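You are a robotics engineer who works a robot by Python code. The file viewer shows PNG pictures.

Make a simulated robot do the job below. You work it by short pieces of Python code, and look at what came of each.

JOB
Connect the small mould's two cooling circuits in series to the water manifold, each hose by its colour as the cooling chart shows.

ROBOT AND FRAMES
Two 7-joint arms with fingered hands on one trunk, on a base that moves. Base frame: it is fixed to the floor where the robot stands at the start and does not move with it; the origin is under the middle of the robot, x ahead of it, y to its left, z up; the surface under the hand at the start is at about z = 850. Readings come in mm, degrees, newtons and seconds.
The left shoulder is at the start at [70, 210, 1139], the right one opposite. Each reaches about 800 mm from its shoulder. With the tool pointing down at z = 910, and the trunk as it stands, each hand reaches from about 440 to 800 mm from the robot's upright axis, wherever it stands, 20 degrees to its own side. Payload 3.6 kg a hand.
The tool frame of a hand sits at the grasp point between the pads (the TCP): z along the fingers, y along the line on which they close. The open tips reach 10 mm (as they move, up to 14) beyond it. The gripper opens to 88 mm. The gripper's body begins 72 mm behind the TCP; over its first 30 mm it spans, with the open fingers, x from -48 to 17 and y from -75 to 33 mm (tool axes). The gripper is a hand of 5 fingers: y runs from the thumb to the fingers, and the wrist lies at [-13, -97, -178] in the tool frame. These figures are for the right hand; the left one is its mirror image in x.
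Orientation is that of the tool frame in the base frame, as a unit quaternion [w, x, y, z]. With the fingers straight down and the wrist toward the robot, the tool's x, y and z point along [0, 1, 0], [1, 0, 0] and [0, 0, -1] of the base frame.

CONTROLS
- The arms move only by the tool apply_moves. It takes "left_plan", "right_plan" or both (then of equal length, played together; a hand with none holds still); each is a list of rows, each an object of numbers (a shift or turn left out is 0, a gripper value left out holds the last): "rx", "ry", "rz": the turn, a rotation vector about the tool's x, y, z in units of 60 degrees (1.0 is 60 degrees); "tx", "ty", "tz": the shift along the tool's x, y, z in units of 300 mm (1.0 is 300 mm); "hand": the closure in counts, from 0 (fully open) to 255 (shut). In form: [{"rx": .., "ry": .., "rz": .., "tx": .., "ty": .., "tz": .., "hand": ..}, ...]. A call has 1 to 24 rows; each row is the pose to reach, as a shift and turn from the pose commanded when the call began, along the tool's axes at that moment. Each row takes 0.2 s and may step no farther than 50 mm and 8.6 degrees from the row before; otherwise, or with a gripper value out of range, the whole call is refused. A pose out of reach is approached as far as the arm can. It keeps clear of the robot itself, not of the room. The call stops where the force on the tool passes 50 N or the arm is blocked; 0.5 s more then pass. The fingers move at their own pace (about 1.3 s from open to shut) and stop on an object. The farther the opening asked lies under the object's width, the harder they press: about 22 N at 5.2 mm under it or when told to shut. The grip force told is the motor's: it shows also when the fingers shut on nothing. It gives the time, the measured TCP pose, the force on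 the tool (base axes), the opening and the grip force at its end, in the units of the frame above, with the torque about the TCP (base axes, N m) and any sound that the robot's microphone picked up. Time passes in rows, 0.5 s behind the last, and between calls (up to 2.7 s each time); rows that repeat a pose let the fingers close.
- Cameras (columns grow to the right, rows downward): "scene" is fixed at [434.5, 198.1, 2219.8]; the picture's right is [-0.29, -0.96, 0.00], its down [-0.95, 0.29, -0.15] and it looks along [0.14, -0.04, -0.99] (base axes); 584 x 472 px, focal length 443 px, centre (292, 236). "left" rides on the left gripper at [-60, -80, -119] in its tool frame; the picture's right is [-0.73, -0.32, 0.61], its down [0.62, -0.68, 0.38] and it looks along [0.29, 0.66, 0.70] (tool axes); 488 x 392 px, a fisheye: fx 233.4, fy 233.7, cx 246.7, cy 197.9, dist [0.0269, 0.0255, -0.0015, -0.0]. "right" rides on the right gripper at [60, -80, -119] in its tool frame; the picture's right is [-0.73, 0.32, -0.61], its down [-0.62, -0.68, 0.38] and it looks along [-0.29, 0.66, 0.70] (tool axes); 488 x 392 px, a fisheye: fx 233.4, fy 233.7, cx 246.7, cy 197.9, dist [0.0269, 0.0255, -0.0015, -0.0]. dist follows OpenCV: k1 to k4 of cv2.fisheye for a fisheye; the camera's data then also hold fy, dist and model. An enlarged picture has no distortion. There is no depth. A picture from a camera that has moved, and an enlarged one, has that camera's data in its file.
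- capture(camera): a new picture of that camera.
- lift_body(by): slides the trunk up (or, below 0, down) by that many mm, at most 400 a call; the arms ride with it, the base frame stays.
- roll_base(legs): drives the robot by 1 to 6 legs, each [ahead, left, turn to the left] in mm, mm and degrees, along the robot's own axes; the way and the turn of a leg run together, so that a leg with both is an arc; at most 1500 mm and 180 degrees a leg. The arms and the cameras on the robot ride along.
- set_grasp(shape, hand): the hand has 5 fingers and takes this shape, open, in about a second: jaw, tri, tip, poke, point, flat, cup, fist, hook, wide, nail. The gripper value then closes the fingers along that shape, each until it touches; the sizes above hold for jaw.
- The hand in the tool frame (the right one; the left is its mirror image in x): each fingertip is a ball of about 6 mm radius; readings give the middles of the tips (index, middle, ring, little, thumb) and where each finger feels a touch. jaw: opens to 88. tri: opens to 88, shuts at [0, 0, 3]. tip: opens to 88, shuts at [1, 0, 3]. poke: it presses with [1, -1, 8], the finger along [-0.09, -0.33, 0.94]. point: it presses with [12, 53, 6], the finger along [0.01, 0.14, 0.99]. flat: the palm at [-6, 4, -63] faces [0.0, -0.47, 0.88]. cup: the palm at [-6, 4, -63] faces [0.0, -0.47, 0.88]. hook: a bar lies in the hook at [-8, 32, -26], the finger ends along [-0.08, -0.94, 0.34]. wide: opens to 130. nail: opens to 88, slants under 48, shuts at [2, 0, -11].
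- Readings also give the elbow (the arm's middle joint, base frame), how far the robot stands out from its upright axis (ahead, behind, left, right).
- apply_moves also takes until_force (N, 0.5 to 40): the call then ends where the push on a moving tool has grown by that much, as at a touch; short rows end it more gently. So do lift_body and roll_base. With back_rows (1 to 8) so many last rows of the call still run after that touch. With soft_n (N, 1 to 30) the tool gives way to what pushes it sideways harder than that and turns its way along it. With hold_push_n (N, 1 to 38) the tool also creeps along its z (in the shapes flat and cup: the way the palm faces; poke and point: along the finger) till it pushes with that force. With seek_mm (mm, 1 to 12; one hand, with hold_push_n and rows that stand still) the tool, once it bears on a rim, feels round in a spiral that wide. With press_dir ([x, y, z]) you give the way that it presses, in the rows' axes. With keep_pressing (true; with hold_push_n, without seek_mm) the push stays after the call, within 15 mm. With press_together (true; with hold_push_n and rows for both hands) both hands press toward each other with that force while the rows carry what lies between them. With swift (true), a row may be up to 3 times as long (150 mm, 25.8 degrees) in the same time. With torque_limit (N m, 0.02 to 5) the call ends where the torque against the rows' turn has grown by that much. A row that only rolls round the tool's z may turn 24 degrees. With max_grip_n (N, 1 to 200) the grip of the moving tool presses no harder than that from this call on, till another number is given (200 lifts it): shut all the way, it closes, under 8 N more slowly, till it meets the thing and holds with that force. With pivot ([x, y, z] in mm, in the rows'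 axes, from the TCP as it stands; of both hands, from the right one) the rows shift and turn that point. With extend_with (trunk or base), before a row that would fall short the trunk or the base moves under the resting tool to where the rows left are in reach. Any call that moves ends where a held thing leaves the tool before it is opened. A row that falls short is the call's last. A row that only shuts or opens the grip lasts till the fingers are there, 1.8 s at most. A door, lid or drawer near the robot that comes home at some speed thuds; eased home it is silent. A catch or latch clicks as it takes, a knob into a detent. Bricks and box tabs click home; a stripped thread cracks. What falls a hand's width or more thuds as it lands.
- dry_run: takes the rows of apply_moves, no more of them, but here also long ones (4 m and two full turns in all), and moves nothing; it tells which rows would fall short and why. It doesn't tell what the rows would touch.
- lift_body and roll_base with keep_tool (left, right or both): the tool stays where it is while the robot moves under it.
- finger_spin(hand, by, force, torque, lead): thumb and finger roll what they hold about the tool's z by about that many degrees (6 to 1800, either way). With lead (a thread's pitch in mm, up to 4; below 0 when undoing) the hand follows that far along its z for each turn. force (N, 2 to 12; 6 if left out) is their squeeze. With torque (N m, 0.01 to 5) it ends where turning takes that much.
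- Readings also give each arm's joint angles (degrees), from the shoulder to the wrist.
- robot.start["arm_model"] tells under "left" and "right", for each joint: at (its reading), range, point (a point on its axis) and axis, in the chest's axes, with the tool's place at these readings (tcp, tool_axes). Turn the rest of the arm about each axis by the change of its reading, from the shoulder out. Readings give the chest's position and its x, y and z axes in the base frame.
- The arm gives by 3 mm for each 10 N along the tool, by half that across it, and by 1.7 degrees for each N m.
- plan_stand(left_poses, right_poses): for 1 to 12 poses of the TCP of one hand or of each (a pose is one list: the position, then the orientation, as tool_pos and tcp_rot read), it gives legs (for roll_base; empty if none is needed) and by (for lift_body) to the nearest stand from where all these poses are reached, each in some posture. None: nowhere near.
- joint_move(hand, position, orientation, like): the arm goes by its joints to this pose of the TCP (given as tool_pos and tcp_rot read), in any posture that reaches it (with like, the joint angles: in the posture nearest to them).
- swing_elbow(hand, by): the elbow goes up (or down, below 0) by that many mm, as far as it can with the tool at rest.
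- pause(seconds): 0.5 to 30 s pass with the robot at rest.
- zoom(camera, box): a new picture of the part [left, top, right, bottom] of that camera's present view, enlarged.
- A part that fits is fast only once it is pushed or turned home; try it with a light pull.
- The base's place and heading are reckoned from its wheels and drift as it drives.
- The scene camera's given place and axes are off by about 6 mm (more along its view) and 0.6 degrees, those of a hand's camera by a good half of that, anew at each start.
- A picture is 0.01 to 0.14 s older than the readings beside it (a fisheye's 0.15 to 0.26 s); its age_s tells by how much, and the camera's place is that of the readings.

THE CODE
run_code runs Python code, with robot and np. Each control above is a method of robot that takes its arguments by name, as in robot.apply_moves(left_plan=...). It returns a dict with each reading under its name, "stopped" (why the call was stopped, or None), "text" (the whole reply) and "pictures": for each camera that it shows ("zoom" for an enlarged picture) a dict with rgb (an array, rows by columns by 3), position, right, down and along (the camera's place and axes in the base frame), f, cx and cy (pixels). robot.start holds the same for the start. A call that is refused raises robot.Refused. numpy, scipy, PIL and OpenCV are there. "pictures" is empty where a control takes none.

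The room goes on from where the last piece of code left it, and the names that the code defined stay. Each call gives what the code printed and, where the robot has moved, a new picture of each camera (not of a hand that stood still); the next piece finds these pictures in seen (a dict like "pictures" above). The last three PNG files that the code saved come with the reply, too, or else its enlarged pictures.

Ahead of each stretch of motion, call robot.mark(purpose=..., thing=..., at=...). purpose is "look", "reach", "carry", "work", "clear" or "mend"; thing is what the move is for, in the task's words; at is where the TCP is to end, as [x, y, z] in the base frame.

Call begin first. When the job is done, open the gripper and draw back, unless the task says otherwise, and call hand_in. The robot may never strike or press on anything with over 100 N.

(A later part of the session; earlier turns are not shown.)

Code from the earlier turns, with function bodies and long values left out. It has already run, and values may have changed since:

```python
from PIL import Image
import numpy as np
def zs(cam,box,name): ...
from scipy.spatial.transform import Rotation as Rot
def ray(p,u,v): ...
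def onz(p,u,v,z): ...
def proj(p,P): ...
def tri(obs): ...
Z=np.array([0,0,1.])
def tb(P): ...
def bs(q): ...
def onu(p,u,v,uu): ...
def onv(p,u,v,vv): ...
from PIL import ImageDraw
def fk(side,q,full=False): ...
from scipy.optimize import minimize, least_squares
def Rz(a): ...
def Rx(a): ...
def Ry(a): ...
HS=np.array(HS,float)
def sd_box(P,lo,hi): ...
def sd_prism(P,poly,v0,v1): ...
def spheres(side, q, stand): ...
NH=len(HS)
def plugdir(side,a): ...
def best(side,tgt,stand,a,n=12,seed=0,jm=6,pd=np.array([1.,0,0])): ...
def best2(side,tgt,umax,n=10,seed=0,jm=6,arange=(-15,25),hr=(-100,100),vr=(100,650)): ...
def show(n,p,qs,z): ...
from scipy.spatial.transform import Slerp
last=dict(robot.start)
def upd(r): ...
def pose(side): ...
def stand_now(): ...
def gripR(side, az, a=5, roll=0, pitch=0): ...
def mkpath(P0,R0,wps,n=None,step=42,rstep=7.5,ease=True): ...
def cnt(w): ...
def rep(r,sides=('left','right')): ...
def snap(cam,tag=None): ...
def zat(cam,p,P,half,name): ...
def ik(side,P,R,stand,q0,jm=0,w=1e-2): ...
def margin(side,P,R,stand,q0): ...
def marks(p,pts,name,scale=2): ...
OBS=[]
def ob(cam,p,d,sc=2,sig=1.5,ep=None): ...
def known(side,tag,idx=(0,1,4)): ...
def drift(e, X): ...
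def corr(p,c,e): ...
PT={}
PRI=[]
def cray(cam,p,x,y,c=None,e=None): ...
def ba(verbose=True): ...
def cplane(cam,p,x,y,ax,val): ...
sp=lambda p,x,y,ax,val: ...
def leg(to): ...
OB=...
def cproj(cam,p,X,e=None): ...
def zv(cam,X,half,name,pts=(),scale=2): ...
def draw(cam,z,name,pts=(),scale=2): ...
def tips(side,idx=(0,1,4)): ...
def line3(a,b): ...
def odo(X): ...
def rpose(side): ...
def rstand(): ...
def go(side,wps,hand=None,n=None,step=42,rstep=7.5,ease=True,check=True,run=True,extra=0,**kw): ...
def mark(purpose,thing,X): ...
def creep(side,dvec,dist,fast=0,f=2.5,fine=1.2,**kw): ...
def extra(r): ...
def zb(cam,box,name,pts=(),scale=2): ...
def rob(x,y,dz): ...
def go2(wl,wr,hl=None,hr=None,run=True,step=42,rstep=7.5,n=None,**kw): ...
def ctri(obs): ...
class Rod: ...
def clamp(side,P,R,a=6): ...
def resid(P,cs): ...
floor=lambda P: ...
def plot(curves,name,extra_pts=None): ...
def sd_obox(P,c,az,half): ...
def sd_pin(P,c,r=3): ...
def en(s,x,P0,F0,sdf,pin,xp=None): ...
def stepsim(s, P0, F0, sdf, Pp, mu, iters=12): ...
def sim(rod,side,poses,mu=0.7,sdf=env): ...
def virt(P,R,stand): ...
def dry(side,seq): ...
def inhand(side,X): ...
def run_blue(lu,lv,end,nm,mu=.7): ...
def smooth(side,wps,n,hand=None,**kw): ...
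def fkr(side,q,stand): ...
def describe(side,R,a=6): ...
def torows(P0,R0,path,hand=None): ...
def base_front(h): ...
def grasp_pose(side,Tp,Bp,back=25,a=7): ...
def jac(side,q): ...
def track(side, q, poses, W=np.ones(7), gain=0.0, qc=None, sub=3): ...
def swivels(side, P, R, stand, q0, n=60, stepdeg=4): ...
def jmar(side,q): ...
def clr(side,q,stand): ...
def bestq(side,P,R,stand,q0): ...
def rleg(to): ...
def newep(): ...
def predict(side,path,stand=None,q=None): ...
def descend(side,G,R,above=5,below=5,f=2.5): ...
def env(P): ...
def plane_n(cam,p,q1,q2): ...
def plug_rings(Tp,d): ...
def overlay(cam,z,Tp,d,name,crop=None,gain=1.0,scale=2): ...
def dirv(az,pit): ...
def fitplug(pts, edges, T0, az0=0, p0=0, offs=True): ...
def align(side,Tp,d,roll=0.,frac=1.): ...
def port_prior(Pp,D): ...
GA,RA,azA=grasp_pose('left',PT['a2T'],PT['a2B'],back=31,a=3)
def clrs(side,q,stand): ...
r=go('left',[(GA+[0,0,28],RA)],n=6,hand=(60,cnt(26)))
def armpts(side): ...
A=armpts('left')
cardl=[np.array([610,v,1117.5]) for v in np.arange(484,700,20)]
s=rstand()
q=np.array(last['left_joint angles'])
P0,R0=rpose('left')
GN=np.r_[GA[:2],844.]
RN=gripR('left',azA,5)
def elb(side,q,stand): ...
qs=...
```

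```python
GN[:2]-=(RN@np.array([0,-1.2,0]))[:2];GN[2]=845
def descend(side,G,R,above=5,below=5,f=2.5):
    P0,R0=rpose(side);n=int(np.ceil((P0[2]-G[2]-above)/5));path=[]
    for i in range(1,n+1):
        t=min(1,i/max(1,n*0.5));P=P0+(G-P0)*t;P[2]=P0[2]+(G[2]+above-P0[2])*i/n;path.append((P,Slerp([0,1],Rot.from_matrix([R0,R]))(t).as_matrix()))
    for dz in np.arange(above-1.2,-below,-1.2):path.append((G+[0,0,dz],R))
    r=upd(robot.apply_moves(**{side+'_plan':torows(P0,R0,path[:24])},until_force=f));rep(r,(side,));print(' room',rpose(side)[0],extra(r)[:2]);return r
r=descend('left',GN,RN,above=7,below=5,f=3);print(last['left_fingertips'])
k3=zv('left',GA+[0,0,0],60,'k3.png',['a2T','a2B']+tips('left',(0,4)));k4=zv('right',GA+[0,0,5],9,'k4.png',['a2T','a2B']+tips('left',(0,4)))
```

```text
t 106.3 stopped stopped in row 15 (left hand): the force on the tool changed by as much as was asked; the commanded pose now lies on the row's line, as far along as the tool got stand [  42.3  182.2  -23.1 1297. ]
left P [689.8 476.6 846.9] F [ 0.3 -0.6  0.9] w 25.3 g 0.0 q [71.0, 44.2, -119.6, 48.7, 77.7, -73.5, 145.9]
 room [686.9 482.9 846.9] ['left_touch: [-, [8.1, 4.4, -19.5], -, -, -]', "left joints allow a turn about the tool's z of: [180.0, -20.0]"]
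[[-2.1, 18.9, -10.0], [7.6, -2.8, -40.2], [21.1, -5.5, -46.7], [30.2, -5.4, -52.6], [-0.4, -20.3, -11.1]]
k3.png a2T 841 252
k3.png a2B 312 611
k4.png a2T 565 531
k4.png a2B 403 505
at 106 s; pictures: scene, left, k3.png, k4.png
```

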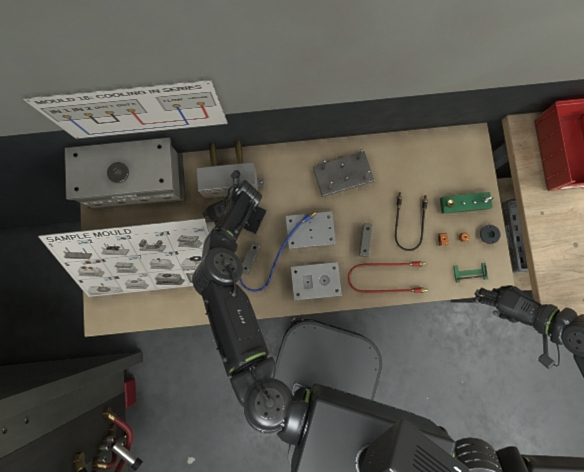

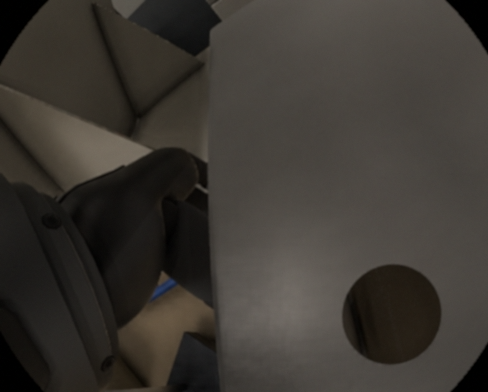

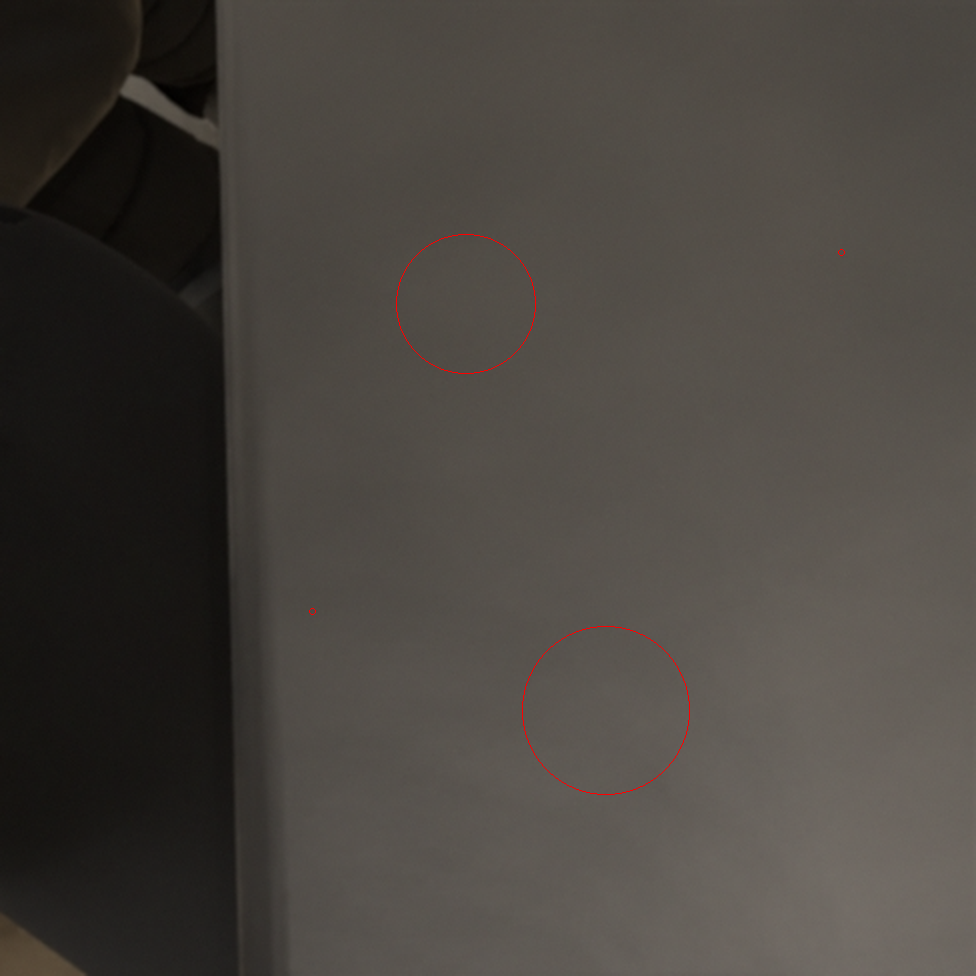

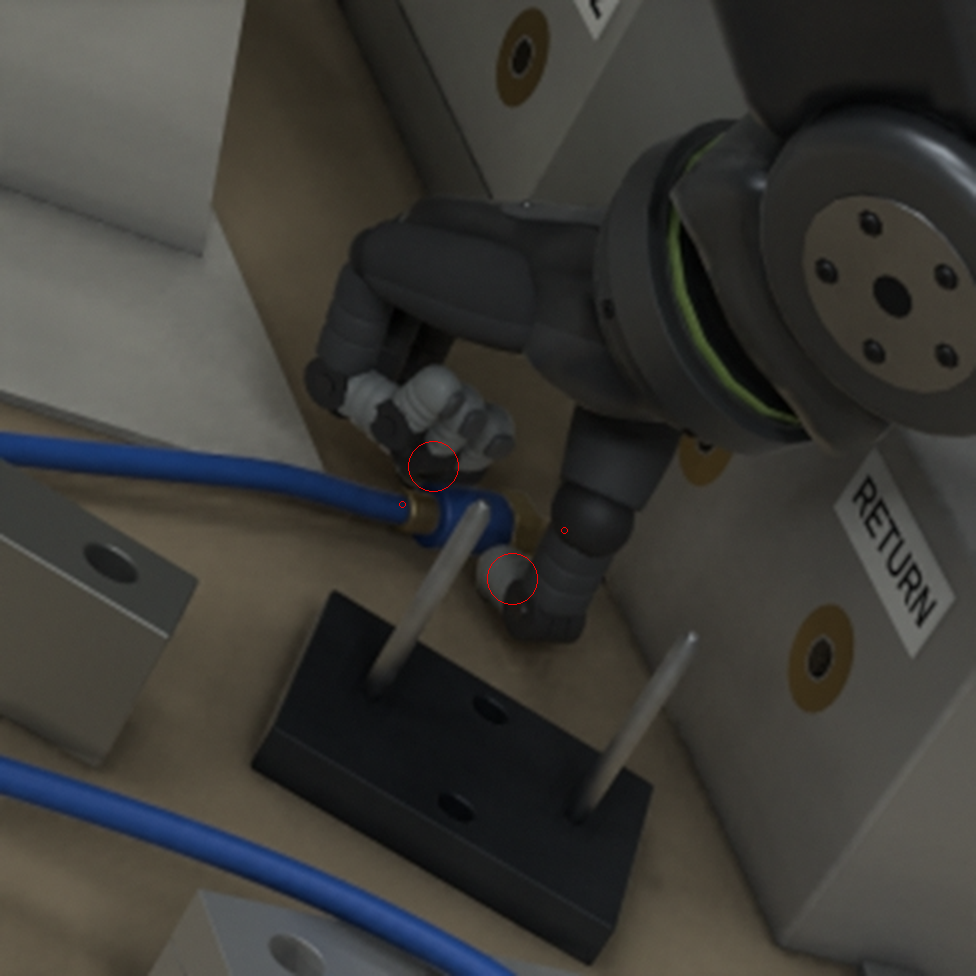

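```python
r=upd(robot.apply_moves(left_plan=[dict(hand=255)]*3,max_grip_n=6,hold_push_n=2));rep(r,('left',));print(rpose('left')[0],extra(r),last['left_fingertips'])
k5=zv('right',GA+[0,0,5],9,'k5.png',['a2T','a2B']+tips('left',(0,4)))
```

```text
t 108.7 stopped None stand [  41.9  182.   -23.1 1297.1]
left P [690.  477.8 844.5] F [0.1 0.4 2.9] w 12.6 g 6.0 q [70.4, 43.8, -119.4, 47.6, 77.8, -73.3, 145.5]
[687.1 484.1 844.5] ['left_mean force: [0.21, 0.38, 2.97]', 'left_touch: [[-3.0, 7.3, -9.5], -, -, -, [-1.7, -10.4, -13.2]]', 'right_mean force: [-0.3, 0.1, 0.1]', "left joints allow a turn about the tool's z of: [180.0, -20.0]"] [[-0.8, 10.7, -11.2], [8.4, -2.0, -48.4], [21.9, -3.9, -55.0], [30.7, -5.0, -59.2], [-2.3, -14.7, -11.9]]
k5.png a2T 565 531
k5.png a2B 403 505
at 109 s; pictures: scene, left, k5.png
```

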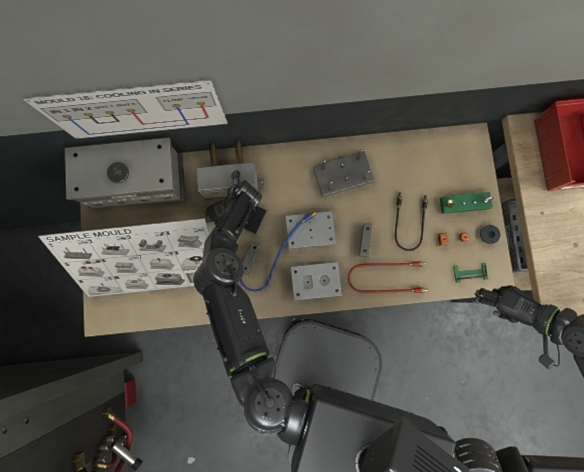

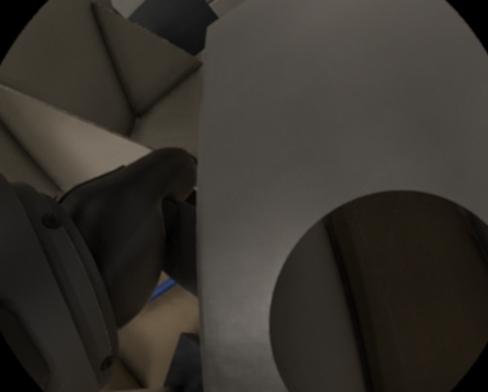

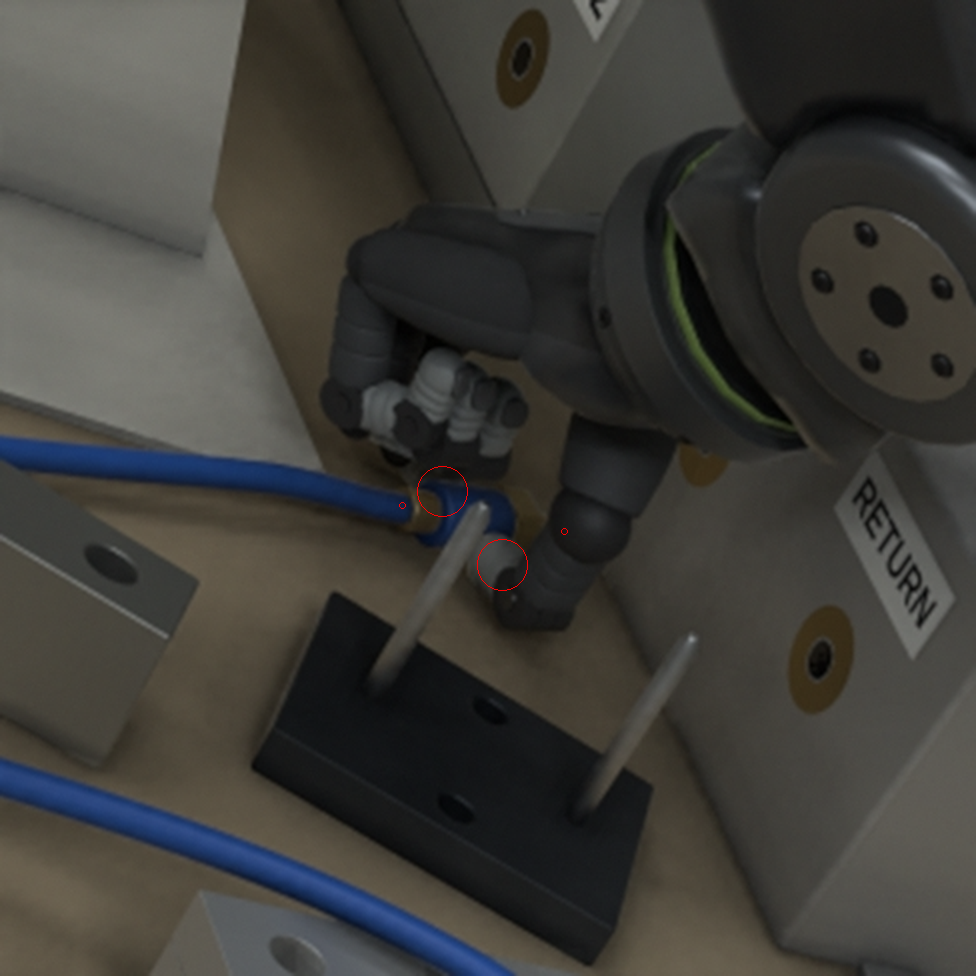

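```python
mark('carry','blue hose',PT['FLOW']+[-17,0,-12])
P0,R0=rpose('left');RF=gripR('left',0,7,-3);pin_l=np.array([-1.5,-2,-12.])
Pt=np.array([686,484.5,899.5])-RF@pin_l
r=go('left',[(P0+[0,0,16],R0),(Pt,RF)],n=8,ease=False);print(extra(r),last['left_fingertips'],clrs('left',last['left_joint angles'],rstand()))
n1=zv('left',np.array([705,484,899.]),55,'n1.png',['FLOW']+tips('left',(0,4)));n2=zv('right',np.array([700,484,899.]),9,'n2.png',['FLOW']+tips('left',(0,4)))
```

```text
t 110.9 stopped None stand [  42.4  182.4  -23.1 1297.1]
left P [687.8 479.4 886.7] F [0.1 0.3 0. ] w 12.4 g 6.2 q [79.7, 53.8, -123.4, 70.1, 63.1, -74.4, 147.6]
 room [684.9 485.7 886.7] ['left_touch: [[-2.0, 6.9, -12.2], -, -, -, [-2.0, -9.5, -12.7]]']
['left_touch: [[-2.0, 6.9, -12.2], -, -, -, [-2.0, -9.5, -12.7]]', "left joints allow a turn about the tool's z of: [190.0, -50.0]"] [[-1.9, 11.2, -10.3], [8.4, -2.0, -48.4], [21.9, -3.9, -55.0], [30.7, -5.0, -59.2], [-2.3, -14.7, -11.9]] {'card': (13, 32), 'mould': (74, 8), 'manif': (31, 8)}
n1.png FLOW 792 242
n2.png FLOW 596 533
at 111 s; pictures: scene, left, n1.png, n2.png
```

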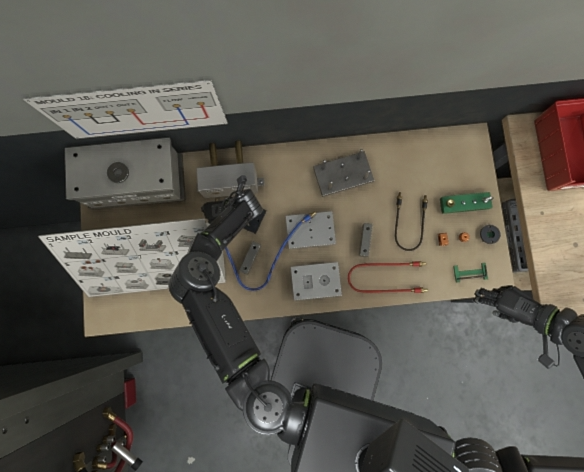

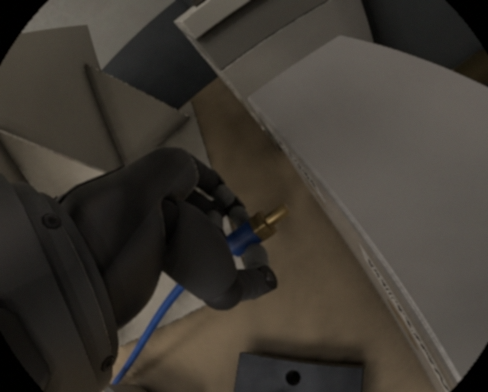

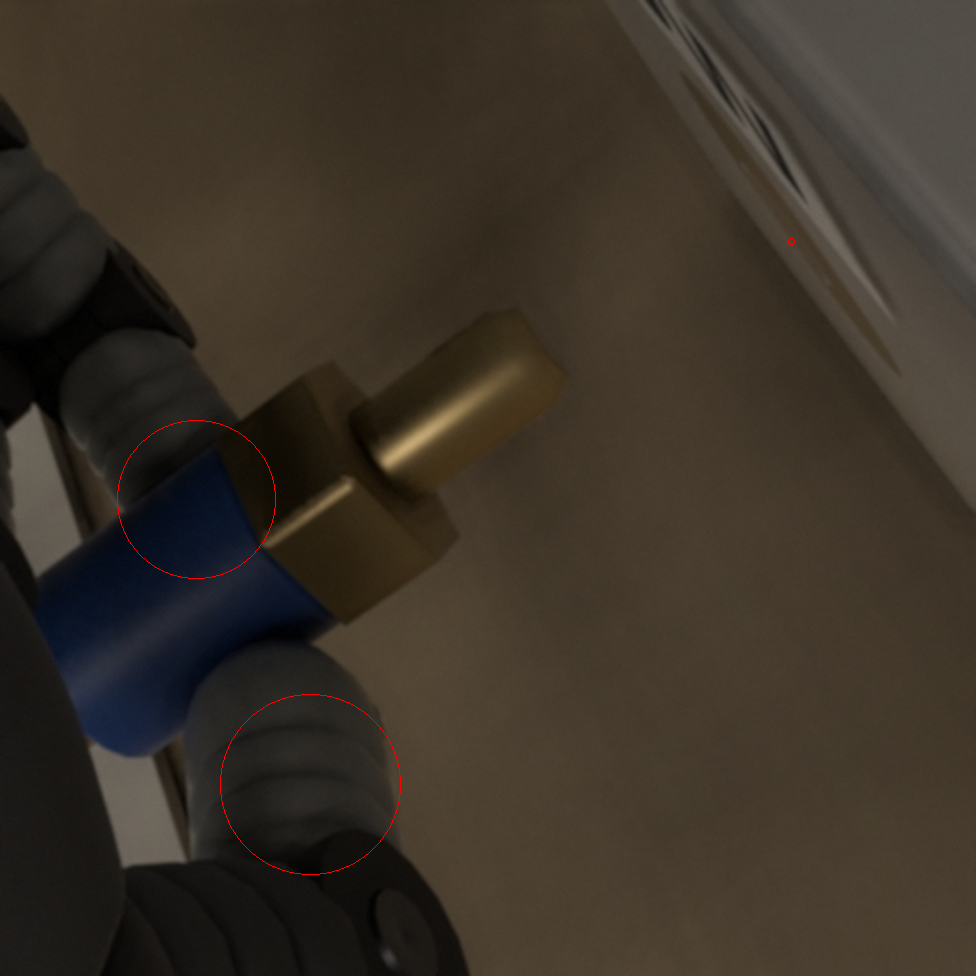

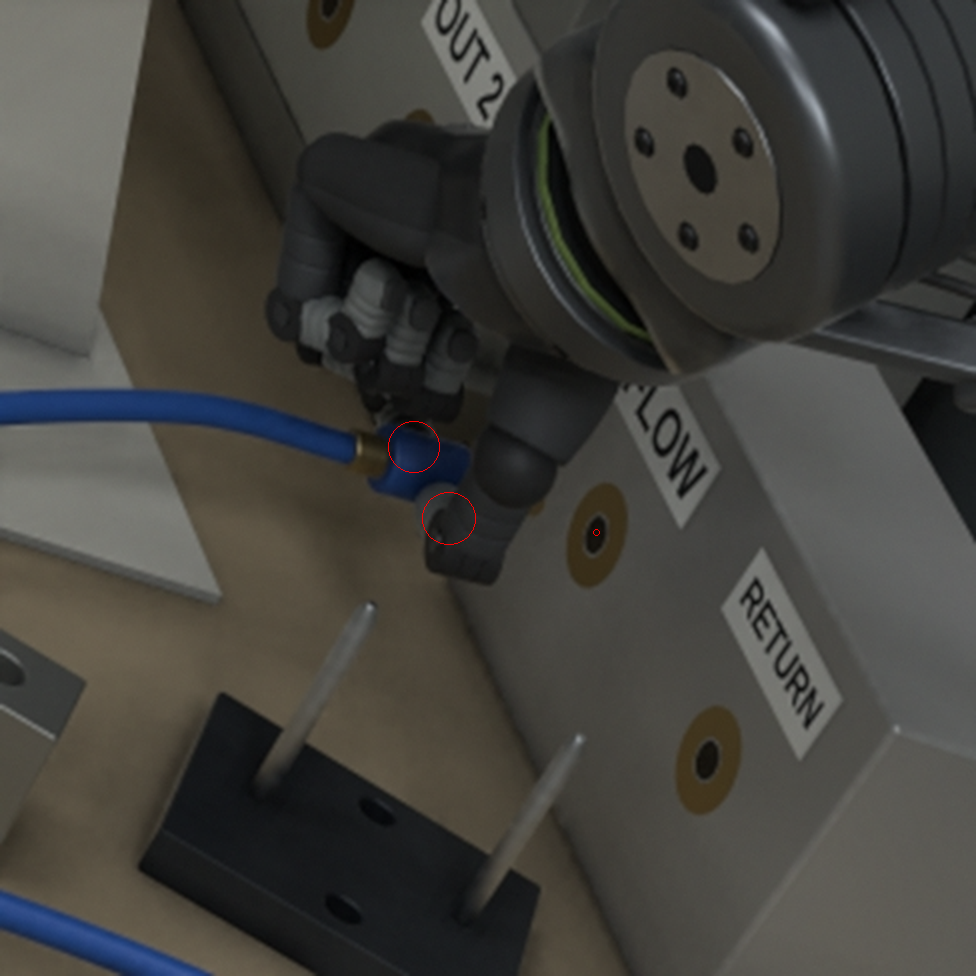

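```python
Tp,az_,pi_,sh,e=fitplug([('left',n1,543,341,0),('left',n1,395,452,14),('right',n2,355,450,50),('right',n2,384,458,42)],
  [('left',n1,215,452,7.6),('left',n1,40,578,7.6),('left',n1,325,628,7.6),('left',n1,150,755,7.6),('left',n1,357,410,4.1),('left',n1,478,320,4.1),('left',n1,440,490,4.1),('left',n1,550,408,4.1)],np.array([716,484,899.]),0,0)
print(Tp,az_,pi_,sh,e,inhand('left',Tp))
print('port',ctri([('left',n1,790,223),('right',n2,596,535)]),cplane('left',n1,790/2,223/2,2,899.3),cplane('right',n2,596/2,535/2,0,732.3))
overlay('left',n1,Tp,dirv(az_,pi_),'o1.png',gain=2);overlay('right',n2,Tp-sh,dirv(az_,pi_),'o2.png',crop=(550,750,1350,1250),gain=1.8,scale=4)
```

```text
[714.5 491.8 895.7] 4.848352753500418 -3.469576164701232 [-1.5  1.4  0.8] 0.9805894648350248 [-30.4   6.6  -4.9]
port (array([733. , 486. , 898.1]), array([0.5, 0.5])) [732.7 485.7 899.3] [732.3 484.2 898.7]
at 111 s; pictures: o1.png, o2.png
```

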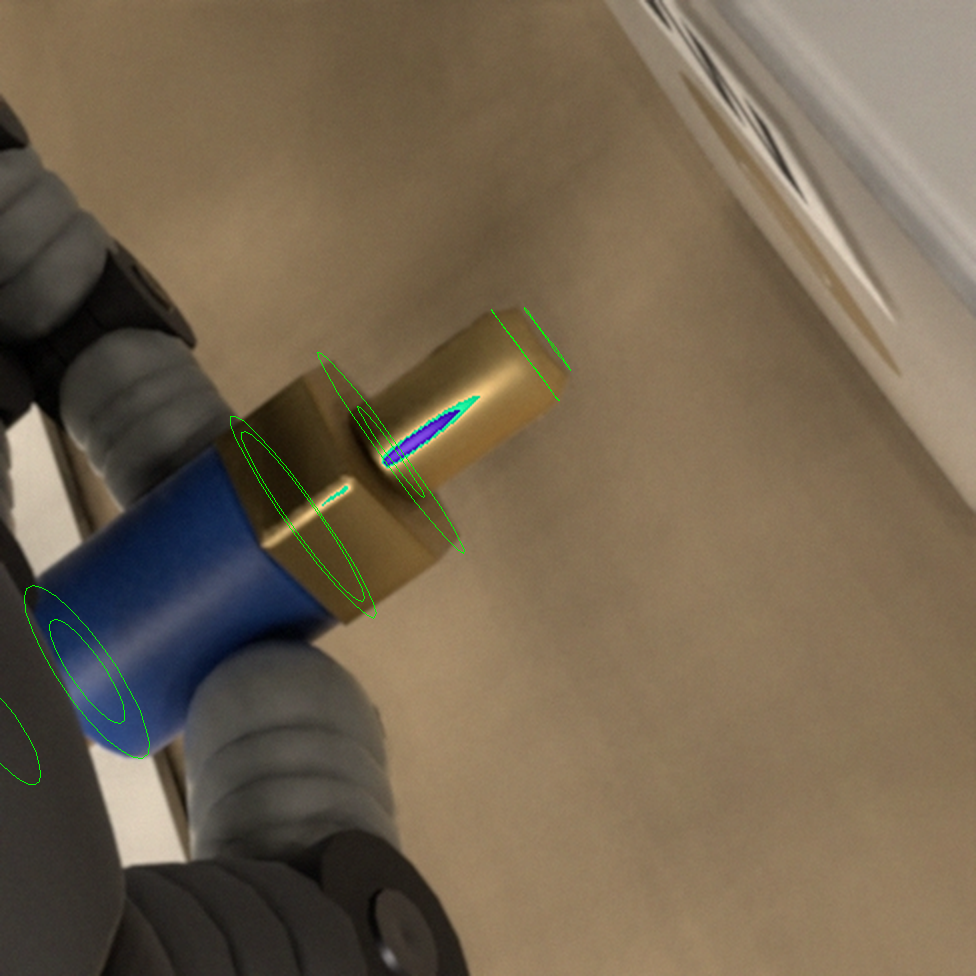

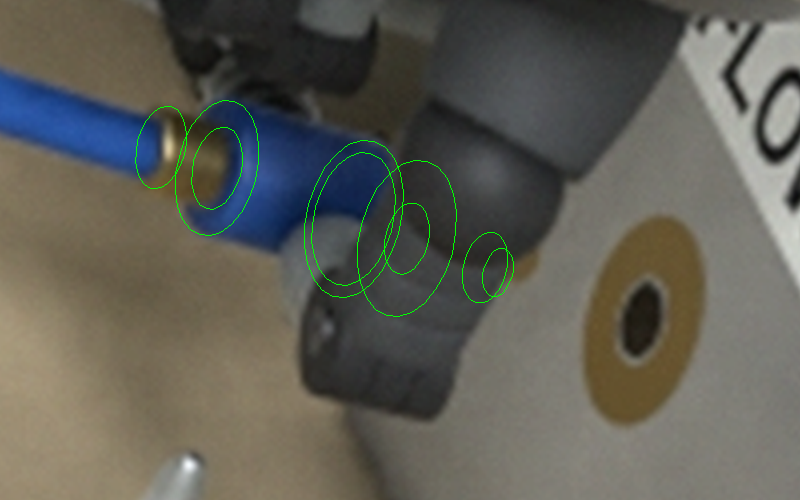

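```python
def pinch(side):
    t=last.get(side+'_touch');f=last[side+'_fingertips'];P,R=rpose(side)
    m=(np.array(f[0])+np.array(f[4]))/2
    return P+R@m
print(last.get('left_touch'))
def fitplug(pts,edges,hexs,T0,az0=0,p0=0,pin=None,other='right',pw=1.5):
    # hexs: (cam,pic,x,y,s,k) hex corner k at s mm behind the tip
    best=None
    for ro0 in range(0,360,60):
      for sg in(1,-1):
        def f(x):
            Tp=x[:3];d=dirv(x[3],x[4]);res=[];a=np.cross(d,Z);a/=np.linalg.norm(a);b=np.cross(d,a)
            sh=lambda cam:(x[5:8] if cam==other else np.zeros(3))
            def pt(cam,p,u,v,X):
                o,r=cray(cam,p,u/2,v/2);w=X-o-sh(cam);return list((w-r*(w@r))/(.3 if cam!=other else .5))
            for cam,p,u,v,s in pts:res+=pt(cam,p,u,v,Tp-d*s)
            for cam,p,u,v,s,k in hexs:
                th=np.radians(x[8]+sg*60*k);res+=pt(cam,p,u,v,Tp-d*s+9.0*x[9]*(a*np.cos(th)+b*np.sin(th)))
            for cam,p,u,v,rad in edges:
                o,r=cray(cam,p,u/2,v/2);n=np.cross(r,d);n/=np.linalg.norm(n);res.append((abs((Tp-o-sh(cam))@n)-rad*x[9])/.3)
            if pin is not None:w=pin-Tp;res+=list((w-d*(w@d))/pw)
            return np.r_[res,x[5:8]/1.5,(x[9]-1)/.03,(x[8]-ro0)/1000]
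        s=least_squares(f,np.r_[T0,az0,p0,0,0,0,ro0,1])
        if best is None or s.cost<best.cost:best=s
    x=best.x;print('tip',x[:3],'az',round(x[3],1),'pitch',round(x[4],1),'shift',x[5:8],'scale',round(x[9],3),'cost',round(best.cost,1));return x[:3],dirv(x[3],x[4]),x[5:8]
E1=[('left',n1,215,452,7.6),('left',n1,40,578,7.6),('left',n1,325,628,7.6),('left',n1,150,755,7.6),('left',n1,357,410,4.1),('left',n1,478,320,4.1),('left',n1,440,490,4.1),('left',n1,550,408,4.1)]
H1=[('left',n1,350,482,14,0),('left',n1,265,545,22,0),('left',n1,307,372,14,1),('left',n1,437,560,14,-1),('left',n1,345,625,22,-1),('left',n1,333,360,14,2),('left',n1,459,535,14,-2)]
Tp,d,sh=fitplug([('left',n1,541,342,0),('left',n1,398,450,14),('right',n2,355,450,50),('right',n2,384,458,42),('right',n2,537,506,0.5)],E1,H1,np.array([716,484,899.]),pin=pinch('left'))
print(inhand('left',Tp))
def overlay(cam,z,Tp,d,name,crop=None,gain=1.0,scale=2):
    im=Image.fromarray(np.clip(z['rgb'].astype(float)*gain,0,255).astype(np.uint8));im=im.resize((im.width*scale,im.height*scale),Image.LANCZOS);dr=ImageDraw.Draw(im)
    for ring in plug_rings(Tp,d):dr.line([tuple(cproj(cam,z,X)[0]*scale) for X in ring],fill='lime')
    if crop:im=im.crop(crop)
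    im.save(name)
overlay('left',n1,Tp,d,'o1.png',gain=2);overlay('right',n2,Tp-sh,d,'o2.png',crop=(550,750,1350,1250),gain=1.8,scale=4)
```

```text
[[-2.0, 6.9, -12.2], None, None, None, [-2.0, -9.5, -12.7]]
tip [714.9 487.  901.9] az -0.8 pitch 3.7 shift [-0.9  1.2  1.5] scale 0.987 cost 18.6
[-31.7   2.2 -11.2]
at 111 s; pictures: o1.png, o2.png
```

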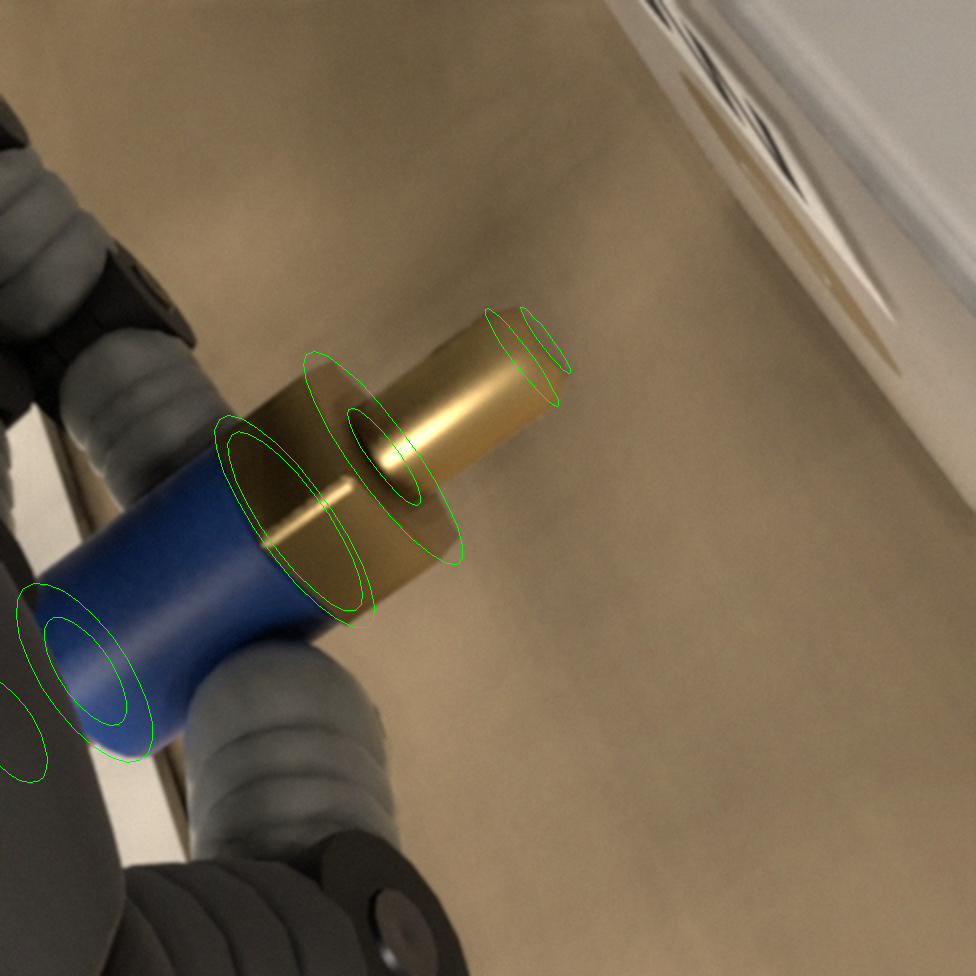

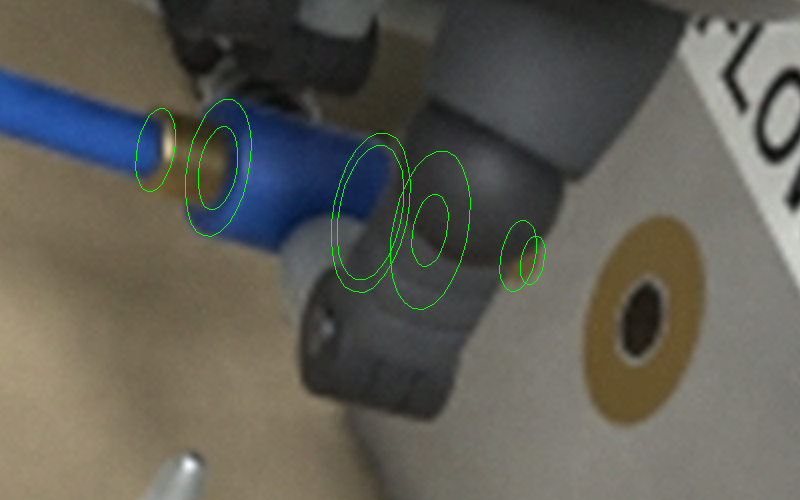

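```python
mark('work','blue hose plug into FLOW',PT['FLOW']+[-17,0,-12])
P0,R0=rpose('left');tl=R0.T@(Tp-P0);port=np.array([732.4,485.6,899.6]);Rn=Ry(2)@R0
xs=[-12,-8,-5,-3,-1.5,0,1.5,3,4.5,6,7.5,9,10.5,12,13.5,15]
rows=torows(P0,R0,[(port+[x,0,0]-Rn@tl,Rn) for x in xs])
r=upd(robot.apply_moves(left_plan=rows,until_force=3));rep(r,('left',));P,R=rpose('left');print('tip',P+R@tl,extra(r))
n3=zv('right',np.array([710,484,899.]),9,'n3.png',['FLOW']);overlay('right',n3,P+R@tl-sh,R@R0.T@d,'n3.png',crop=(550,650,1350,1250),gain=1.8,scale=4)
```

```text
t 113.7 stopped stopped in row 12 (left hand): the force on the tool changed by as much as was asked; the commanded pose now lies on the row's line, as far along as the tool got stand [  42.3  182.4  -23.1 1297.1]
left P [708.6 478.4 885.3] F [-0.7  0.5 -0.9] w 11.9 g 6.4 q [77.6, 49.5, -121.5, 60.3, 66.4, -73.6, 140.5]
tip [736.2 486.  899.5] ['left_touch: [[-3.0, 7.2, -11.7], -, -, -, [-1.8, -10.0, -10.8]]', "left joints allow a turn about the tool's z of: [170.0, -30.0]", "stopped in row 12 (left hand): the force on the tool changed by as much as was asked; the commanded pose now lies on the row's line, as far along as the tool got"]
n3.png FLOW 564 513
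at 114 s; pictures: scene, left, n3.png
```

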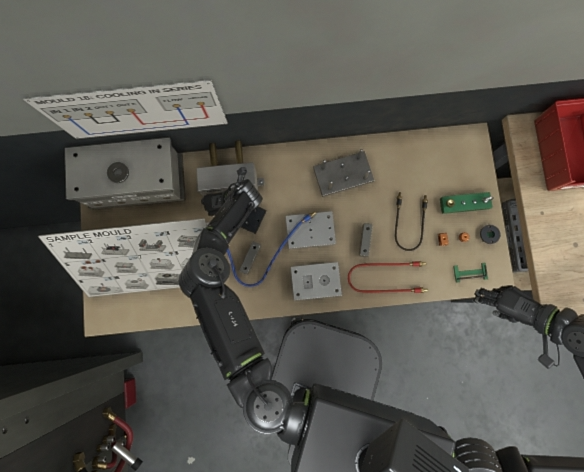

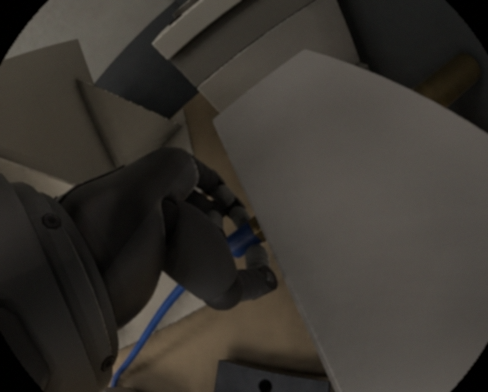

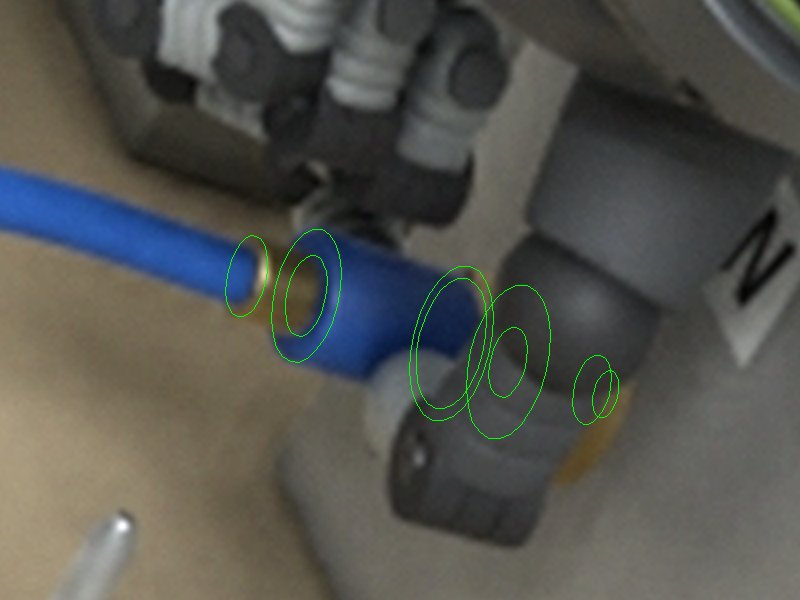

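```python
def push(side,dist,f,fine=1.2,lat=(0,0),**kw):
    P0,R0=rpose(side);n=int(np.ceil(abs(dist)/fine));rows=torows(P0,R0,[(P0+np.array([dist*i/n,lat[0]*min(1,i/2),lat[1]*min(1,i/2)]),R0) for i in range(1,n+1)],kw.pop('hand',None))
    r=upd(robot.apply_moves(**{side+'_plan':rows},until_force=f,**kw));rep(r,(side,));P,R=rpose(side);print(' tip',P+R@tl,[x for x in extra(r) if 'joints allow' not in x]);return r
r=push('left',12,9,max_grip_n=14,hand=255)
P,R=rpose('left');n3=zv('right',np.array([710,484,899.]),9,'n3.png',['FLOW']);overlay('right',n3,P+R@tl-sh,R@R0.T@d,'n3.png',crop=(550,650,1350,1250),gain=1.8,scale=4)
```

```text
t 116.3 stopped stopped in row 10 (left hand): the force on the tool changed by as much as was asked; the commanded pose now lies on the row's line, as far along as the tool got stand [  40.1  184.1  -23.1 1298.4]
left P [716.4 479.5 884.6] F [-5.3  1.2  0.7] w 10.0 g 14.6 q [76.5, 47.9, -120.6, 56.6, 67.2, -73.0, 138.6]
 tip [743.9 487.2 898.8] ['left_touch: [[-3.0, 7.9, -11.4], -, -, -, [-1.0, -9.1, -11.0]]', "stopped in row 10 (left hand): the force on the tool changed by as much as was asked; the commanded pose now lies on the row's line, as far along as the tool got"]
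n3.png FLOW 564 512
at 116 s; pictures: scene, left, n3.png
```

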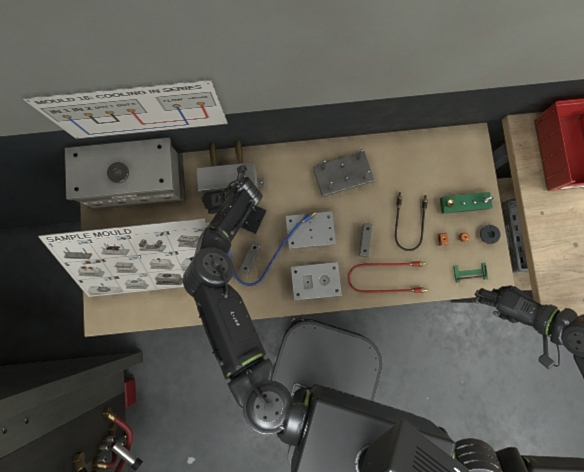

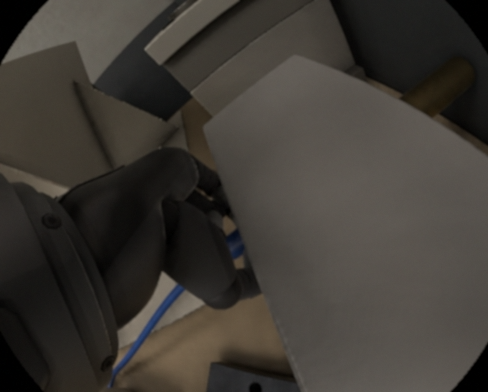

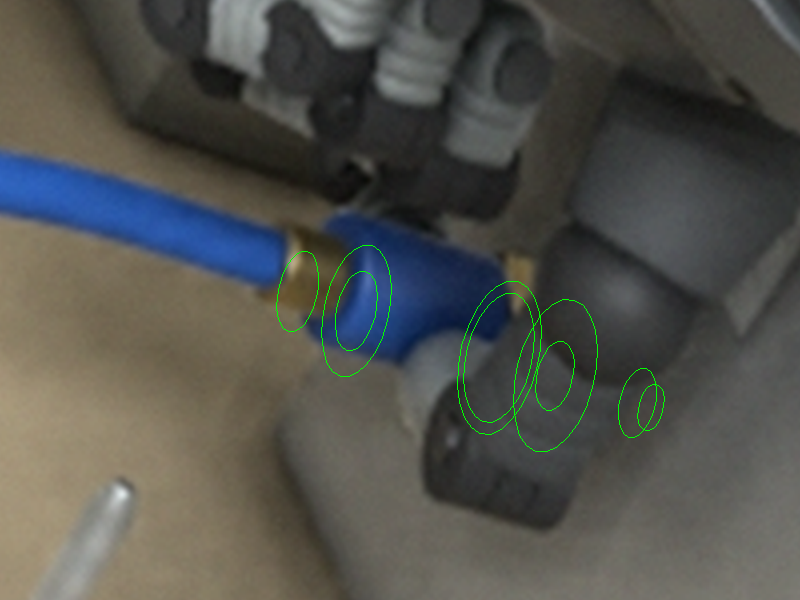

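```python
r=push('left',9,14,fine=1.0,max_grip_n=20,hand=255)
P,R=rpose('left');n4=zv('right',np.array([710,484,899.]),9,'n4.png',['FLOW','bp1','bp2','RET']);print(r['text'][-400:])
```

```text
t 118.5 stopped None stand [  37.9  182.3  -23.1 1298.6]
left P [722.7 479.  885.8] F [-15.8  -0.3   0.6] w 9.0 g 19.6 q [75.6, 46.4, -120.0, 53.0, 68.0, -72.5, 136.6]
 tip [750.2 486.7 900.1] ['left_touch: [[-2.5, 6.8, -11.3], -, -, -, [-1.3, -9.2, -10.5]]']
n4.png FLOW 570 525
n4.png bp1 553 728
n4.png bp2 344 596
n4.png RET 682 748
, 80.3, -114.3, 121.2, 130.0, -52.3, -40.6]
right_elbow: [-95.0, -326.7, 1319.2]
left joints allow a turn about the tool's z of: [160.0, -20.0]
trunk travel left (down, up): [-834.0, 106.0]
robot x, y, heading: [74.4, 174.2, -34.3]
stands out: [615.0, 267.0, 582.0, 579.0]
chest position: [72.4, 171.6, 1298.6]
chest axes: [[0.8268, -0.5625, 0.0005], [0.5625, 0.8268, 0.0015], [-0.0013, -0.001, 1.0]]
at 118 s; pictures: scene, left, n4.png
```

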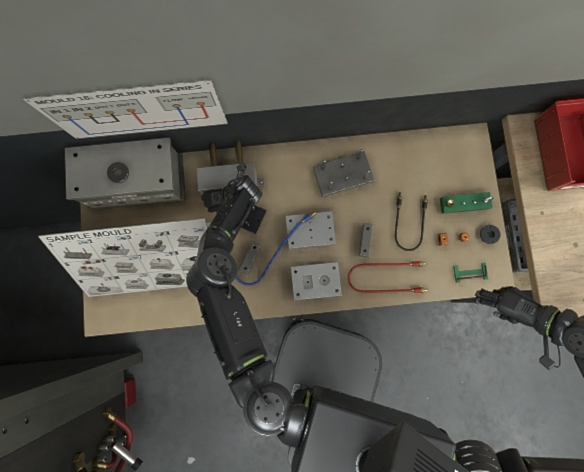

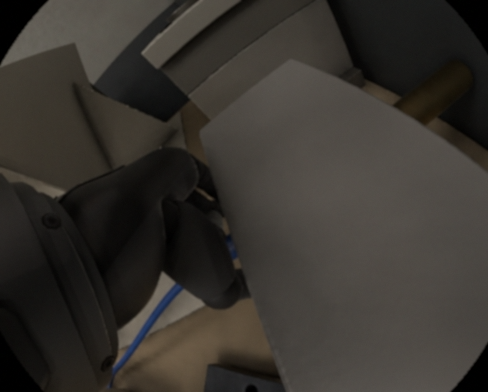

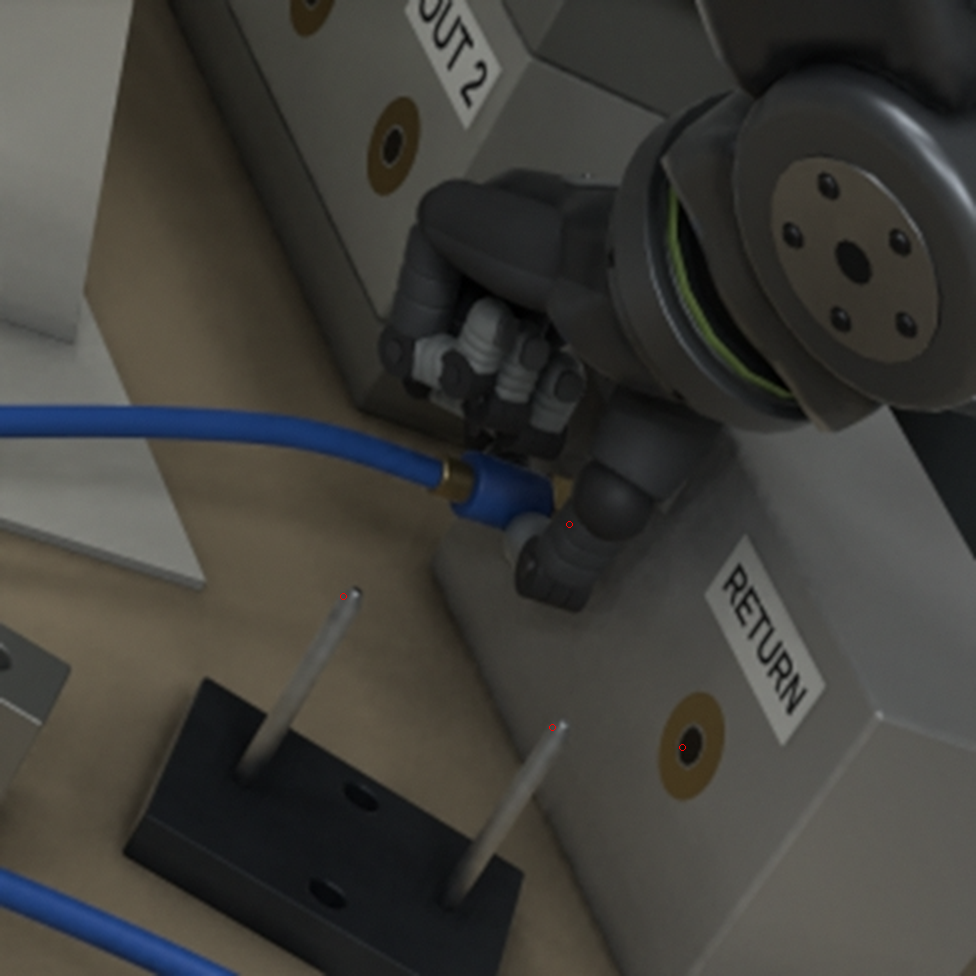

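```python
def depth_view(cam,z,port,barb_px,ref,ref_px):
    off=np.array(ref_px)/2-cproj(cam,z,PT[ref])[0]
    for dep in(8,10,12,14,16):print(dep,(cproj(cam,z,PT[port]+[dep-50,0,0])[0]+off)*2,(cproj(cam,z,PT[port]+[dep-42,0,0])[0]+off)*2,barb_px)
depth_view('right',n4,'FLOW',(440,475),'RET',(691,745))
im=Image.fromarray(np.clip(n4['rgb']*1.8,0,255).astype(np.uint8)).resize((488*6,488*6),Image.LANCZOS).crop((1200,1200,2000,1900));im.save('n4b.png')
n5=zv('scene',PT['FLOW']+[-25,0,0],20,'n5.png',['FLOW'])
```

```text
8 [431.2 469.9] [460.  480.1] (440, 475)
10 [438.4 472.5] [467.1 482.7] (440, 475)
12 [445.6 475.1] [474.2 485.2] (440, 475)
14 [452.8 477.6] [481.3 487.7] (440, 475)
16 [460.  480.1] [488.4 490.2] (440, 475)
n5.png FLOW 564 292
at 118 s; pictures: n4b.png, n5.png
```

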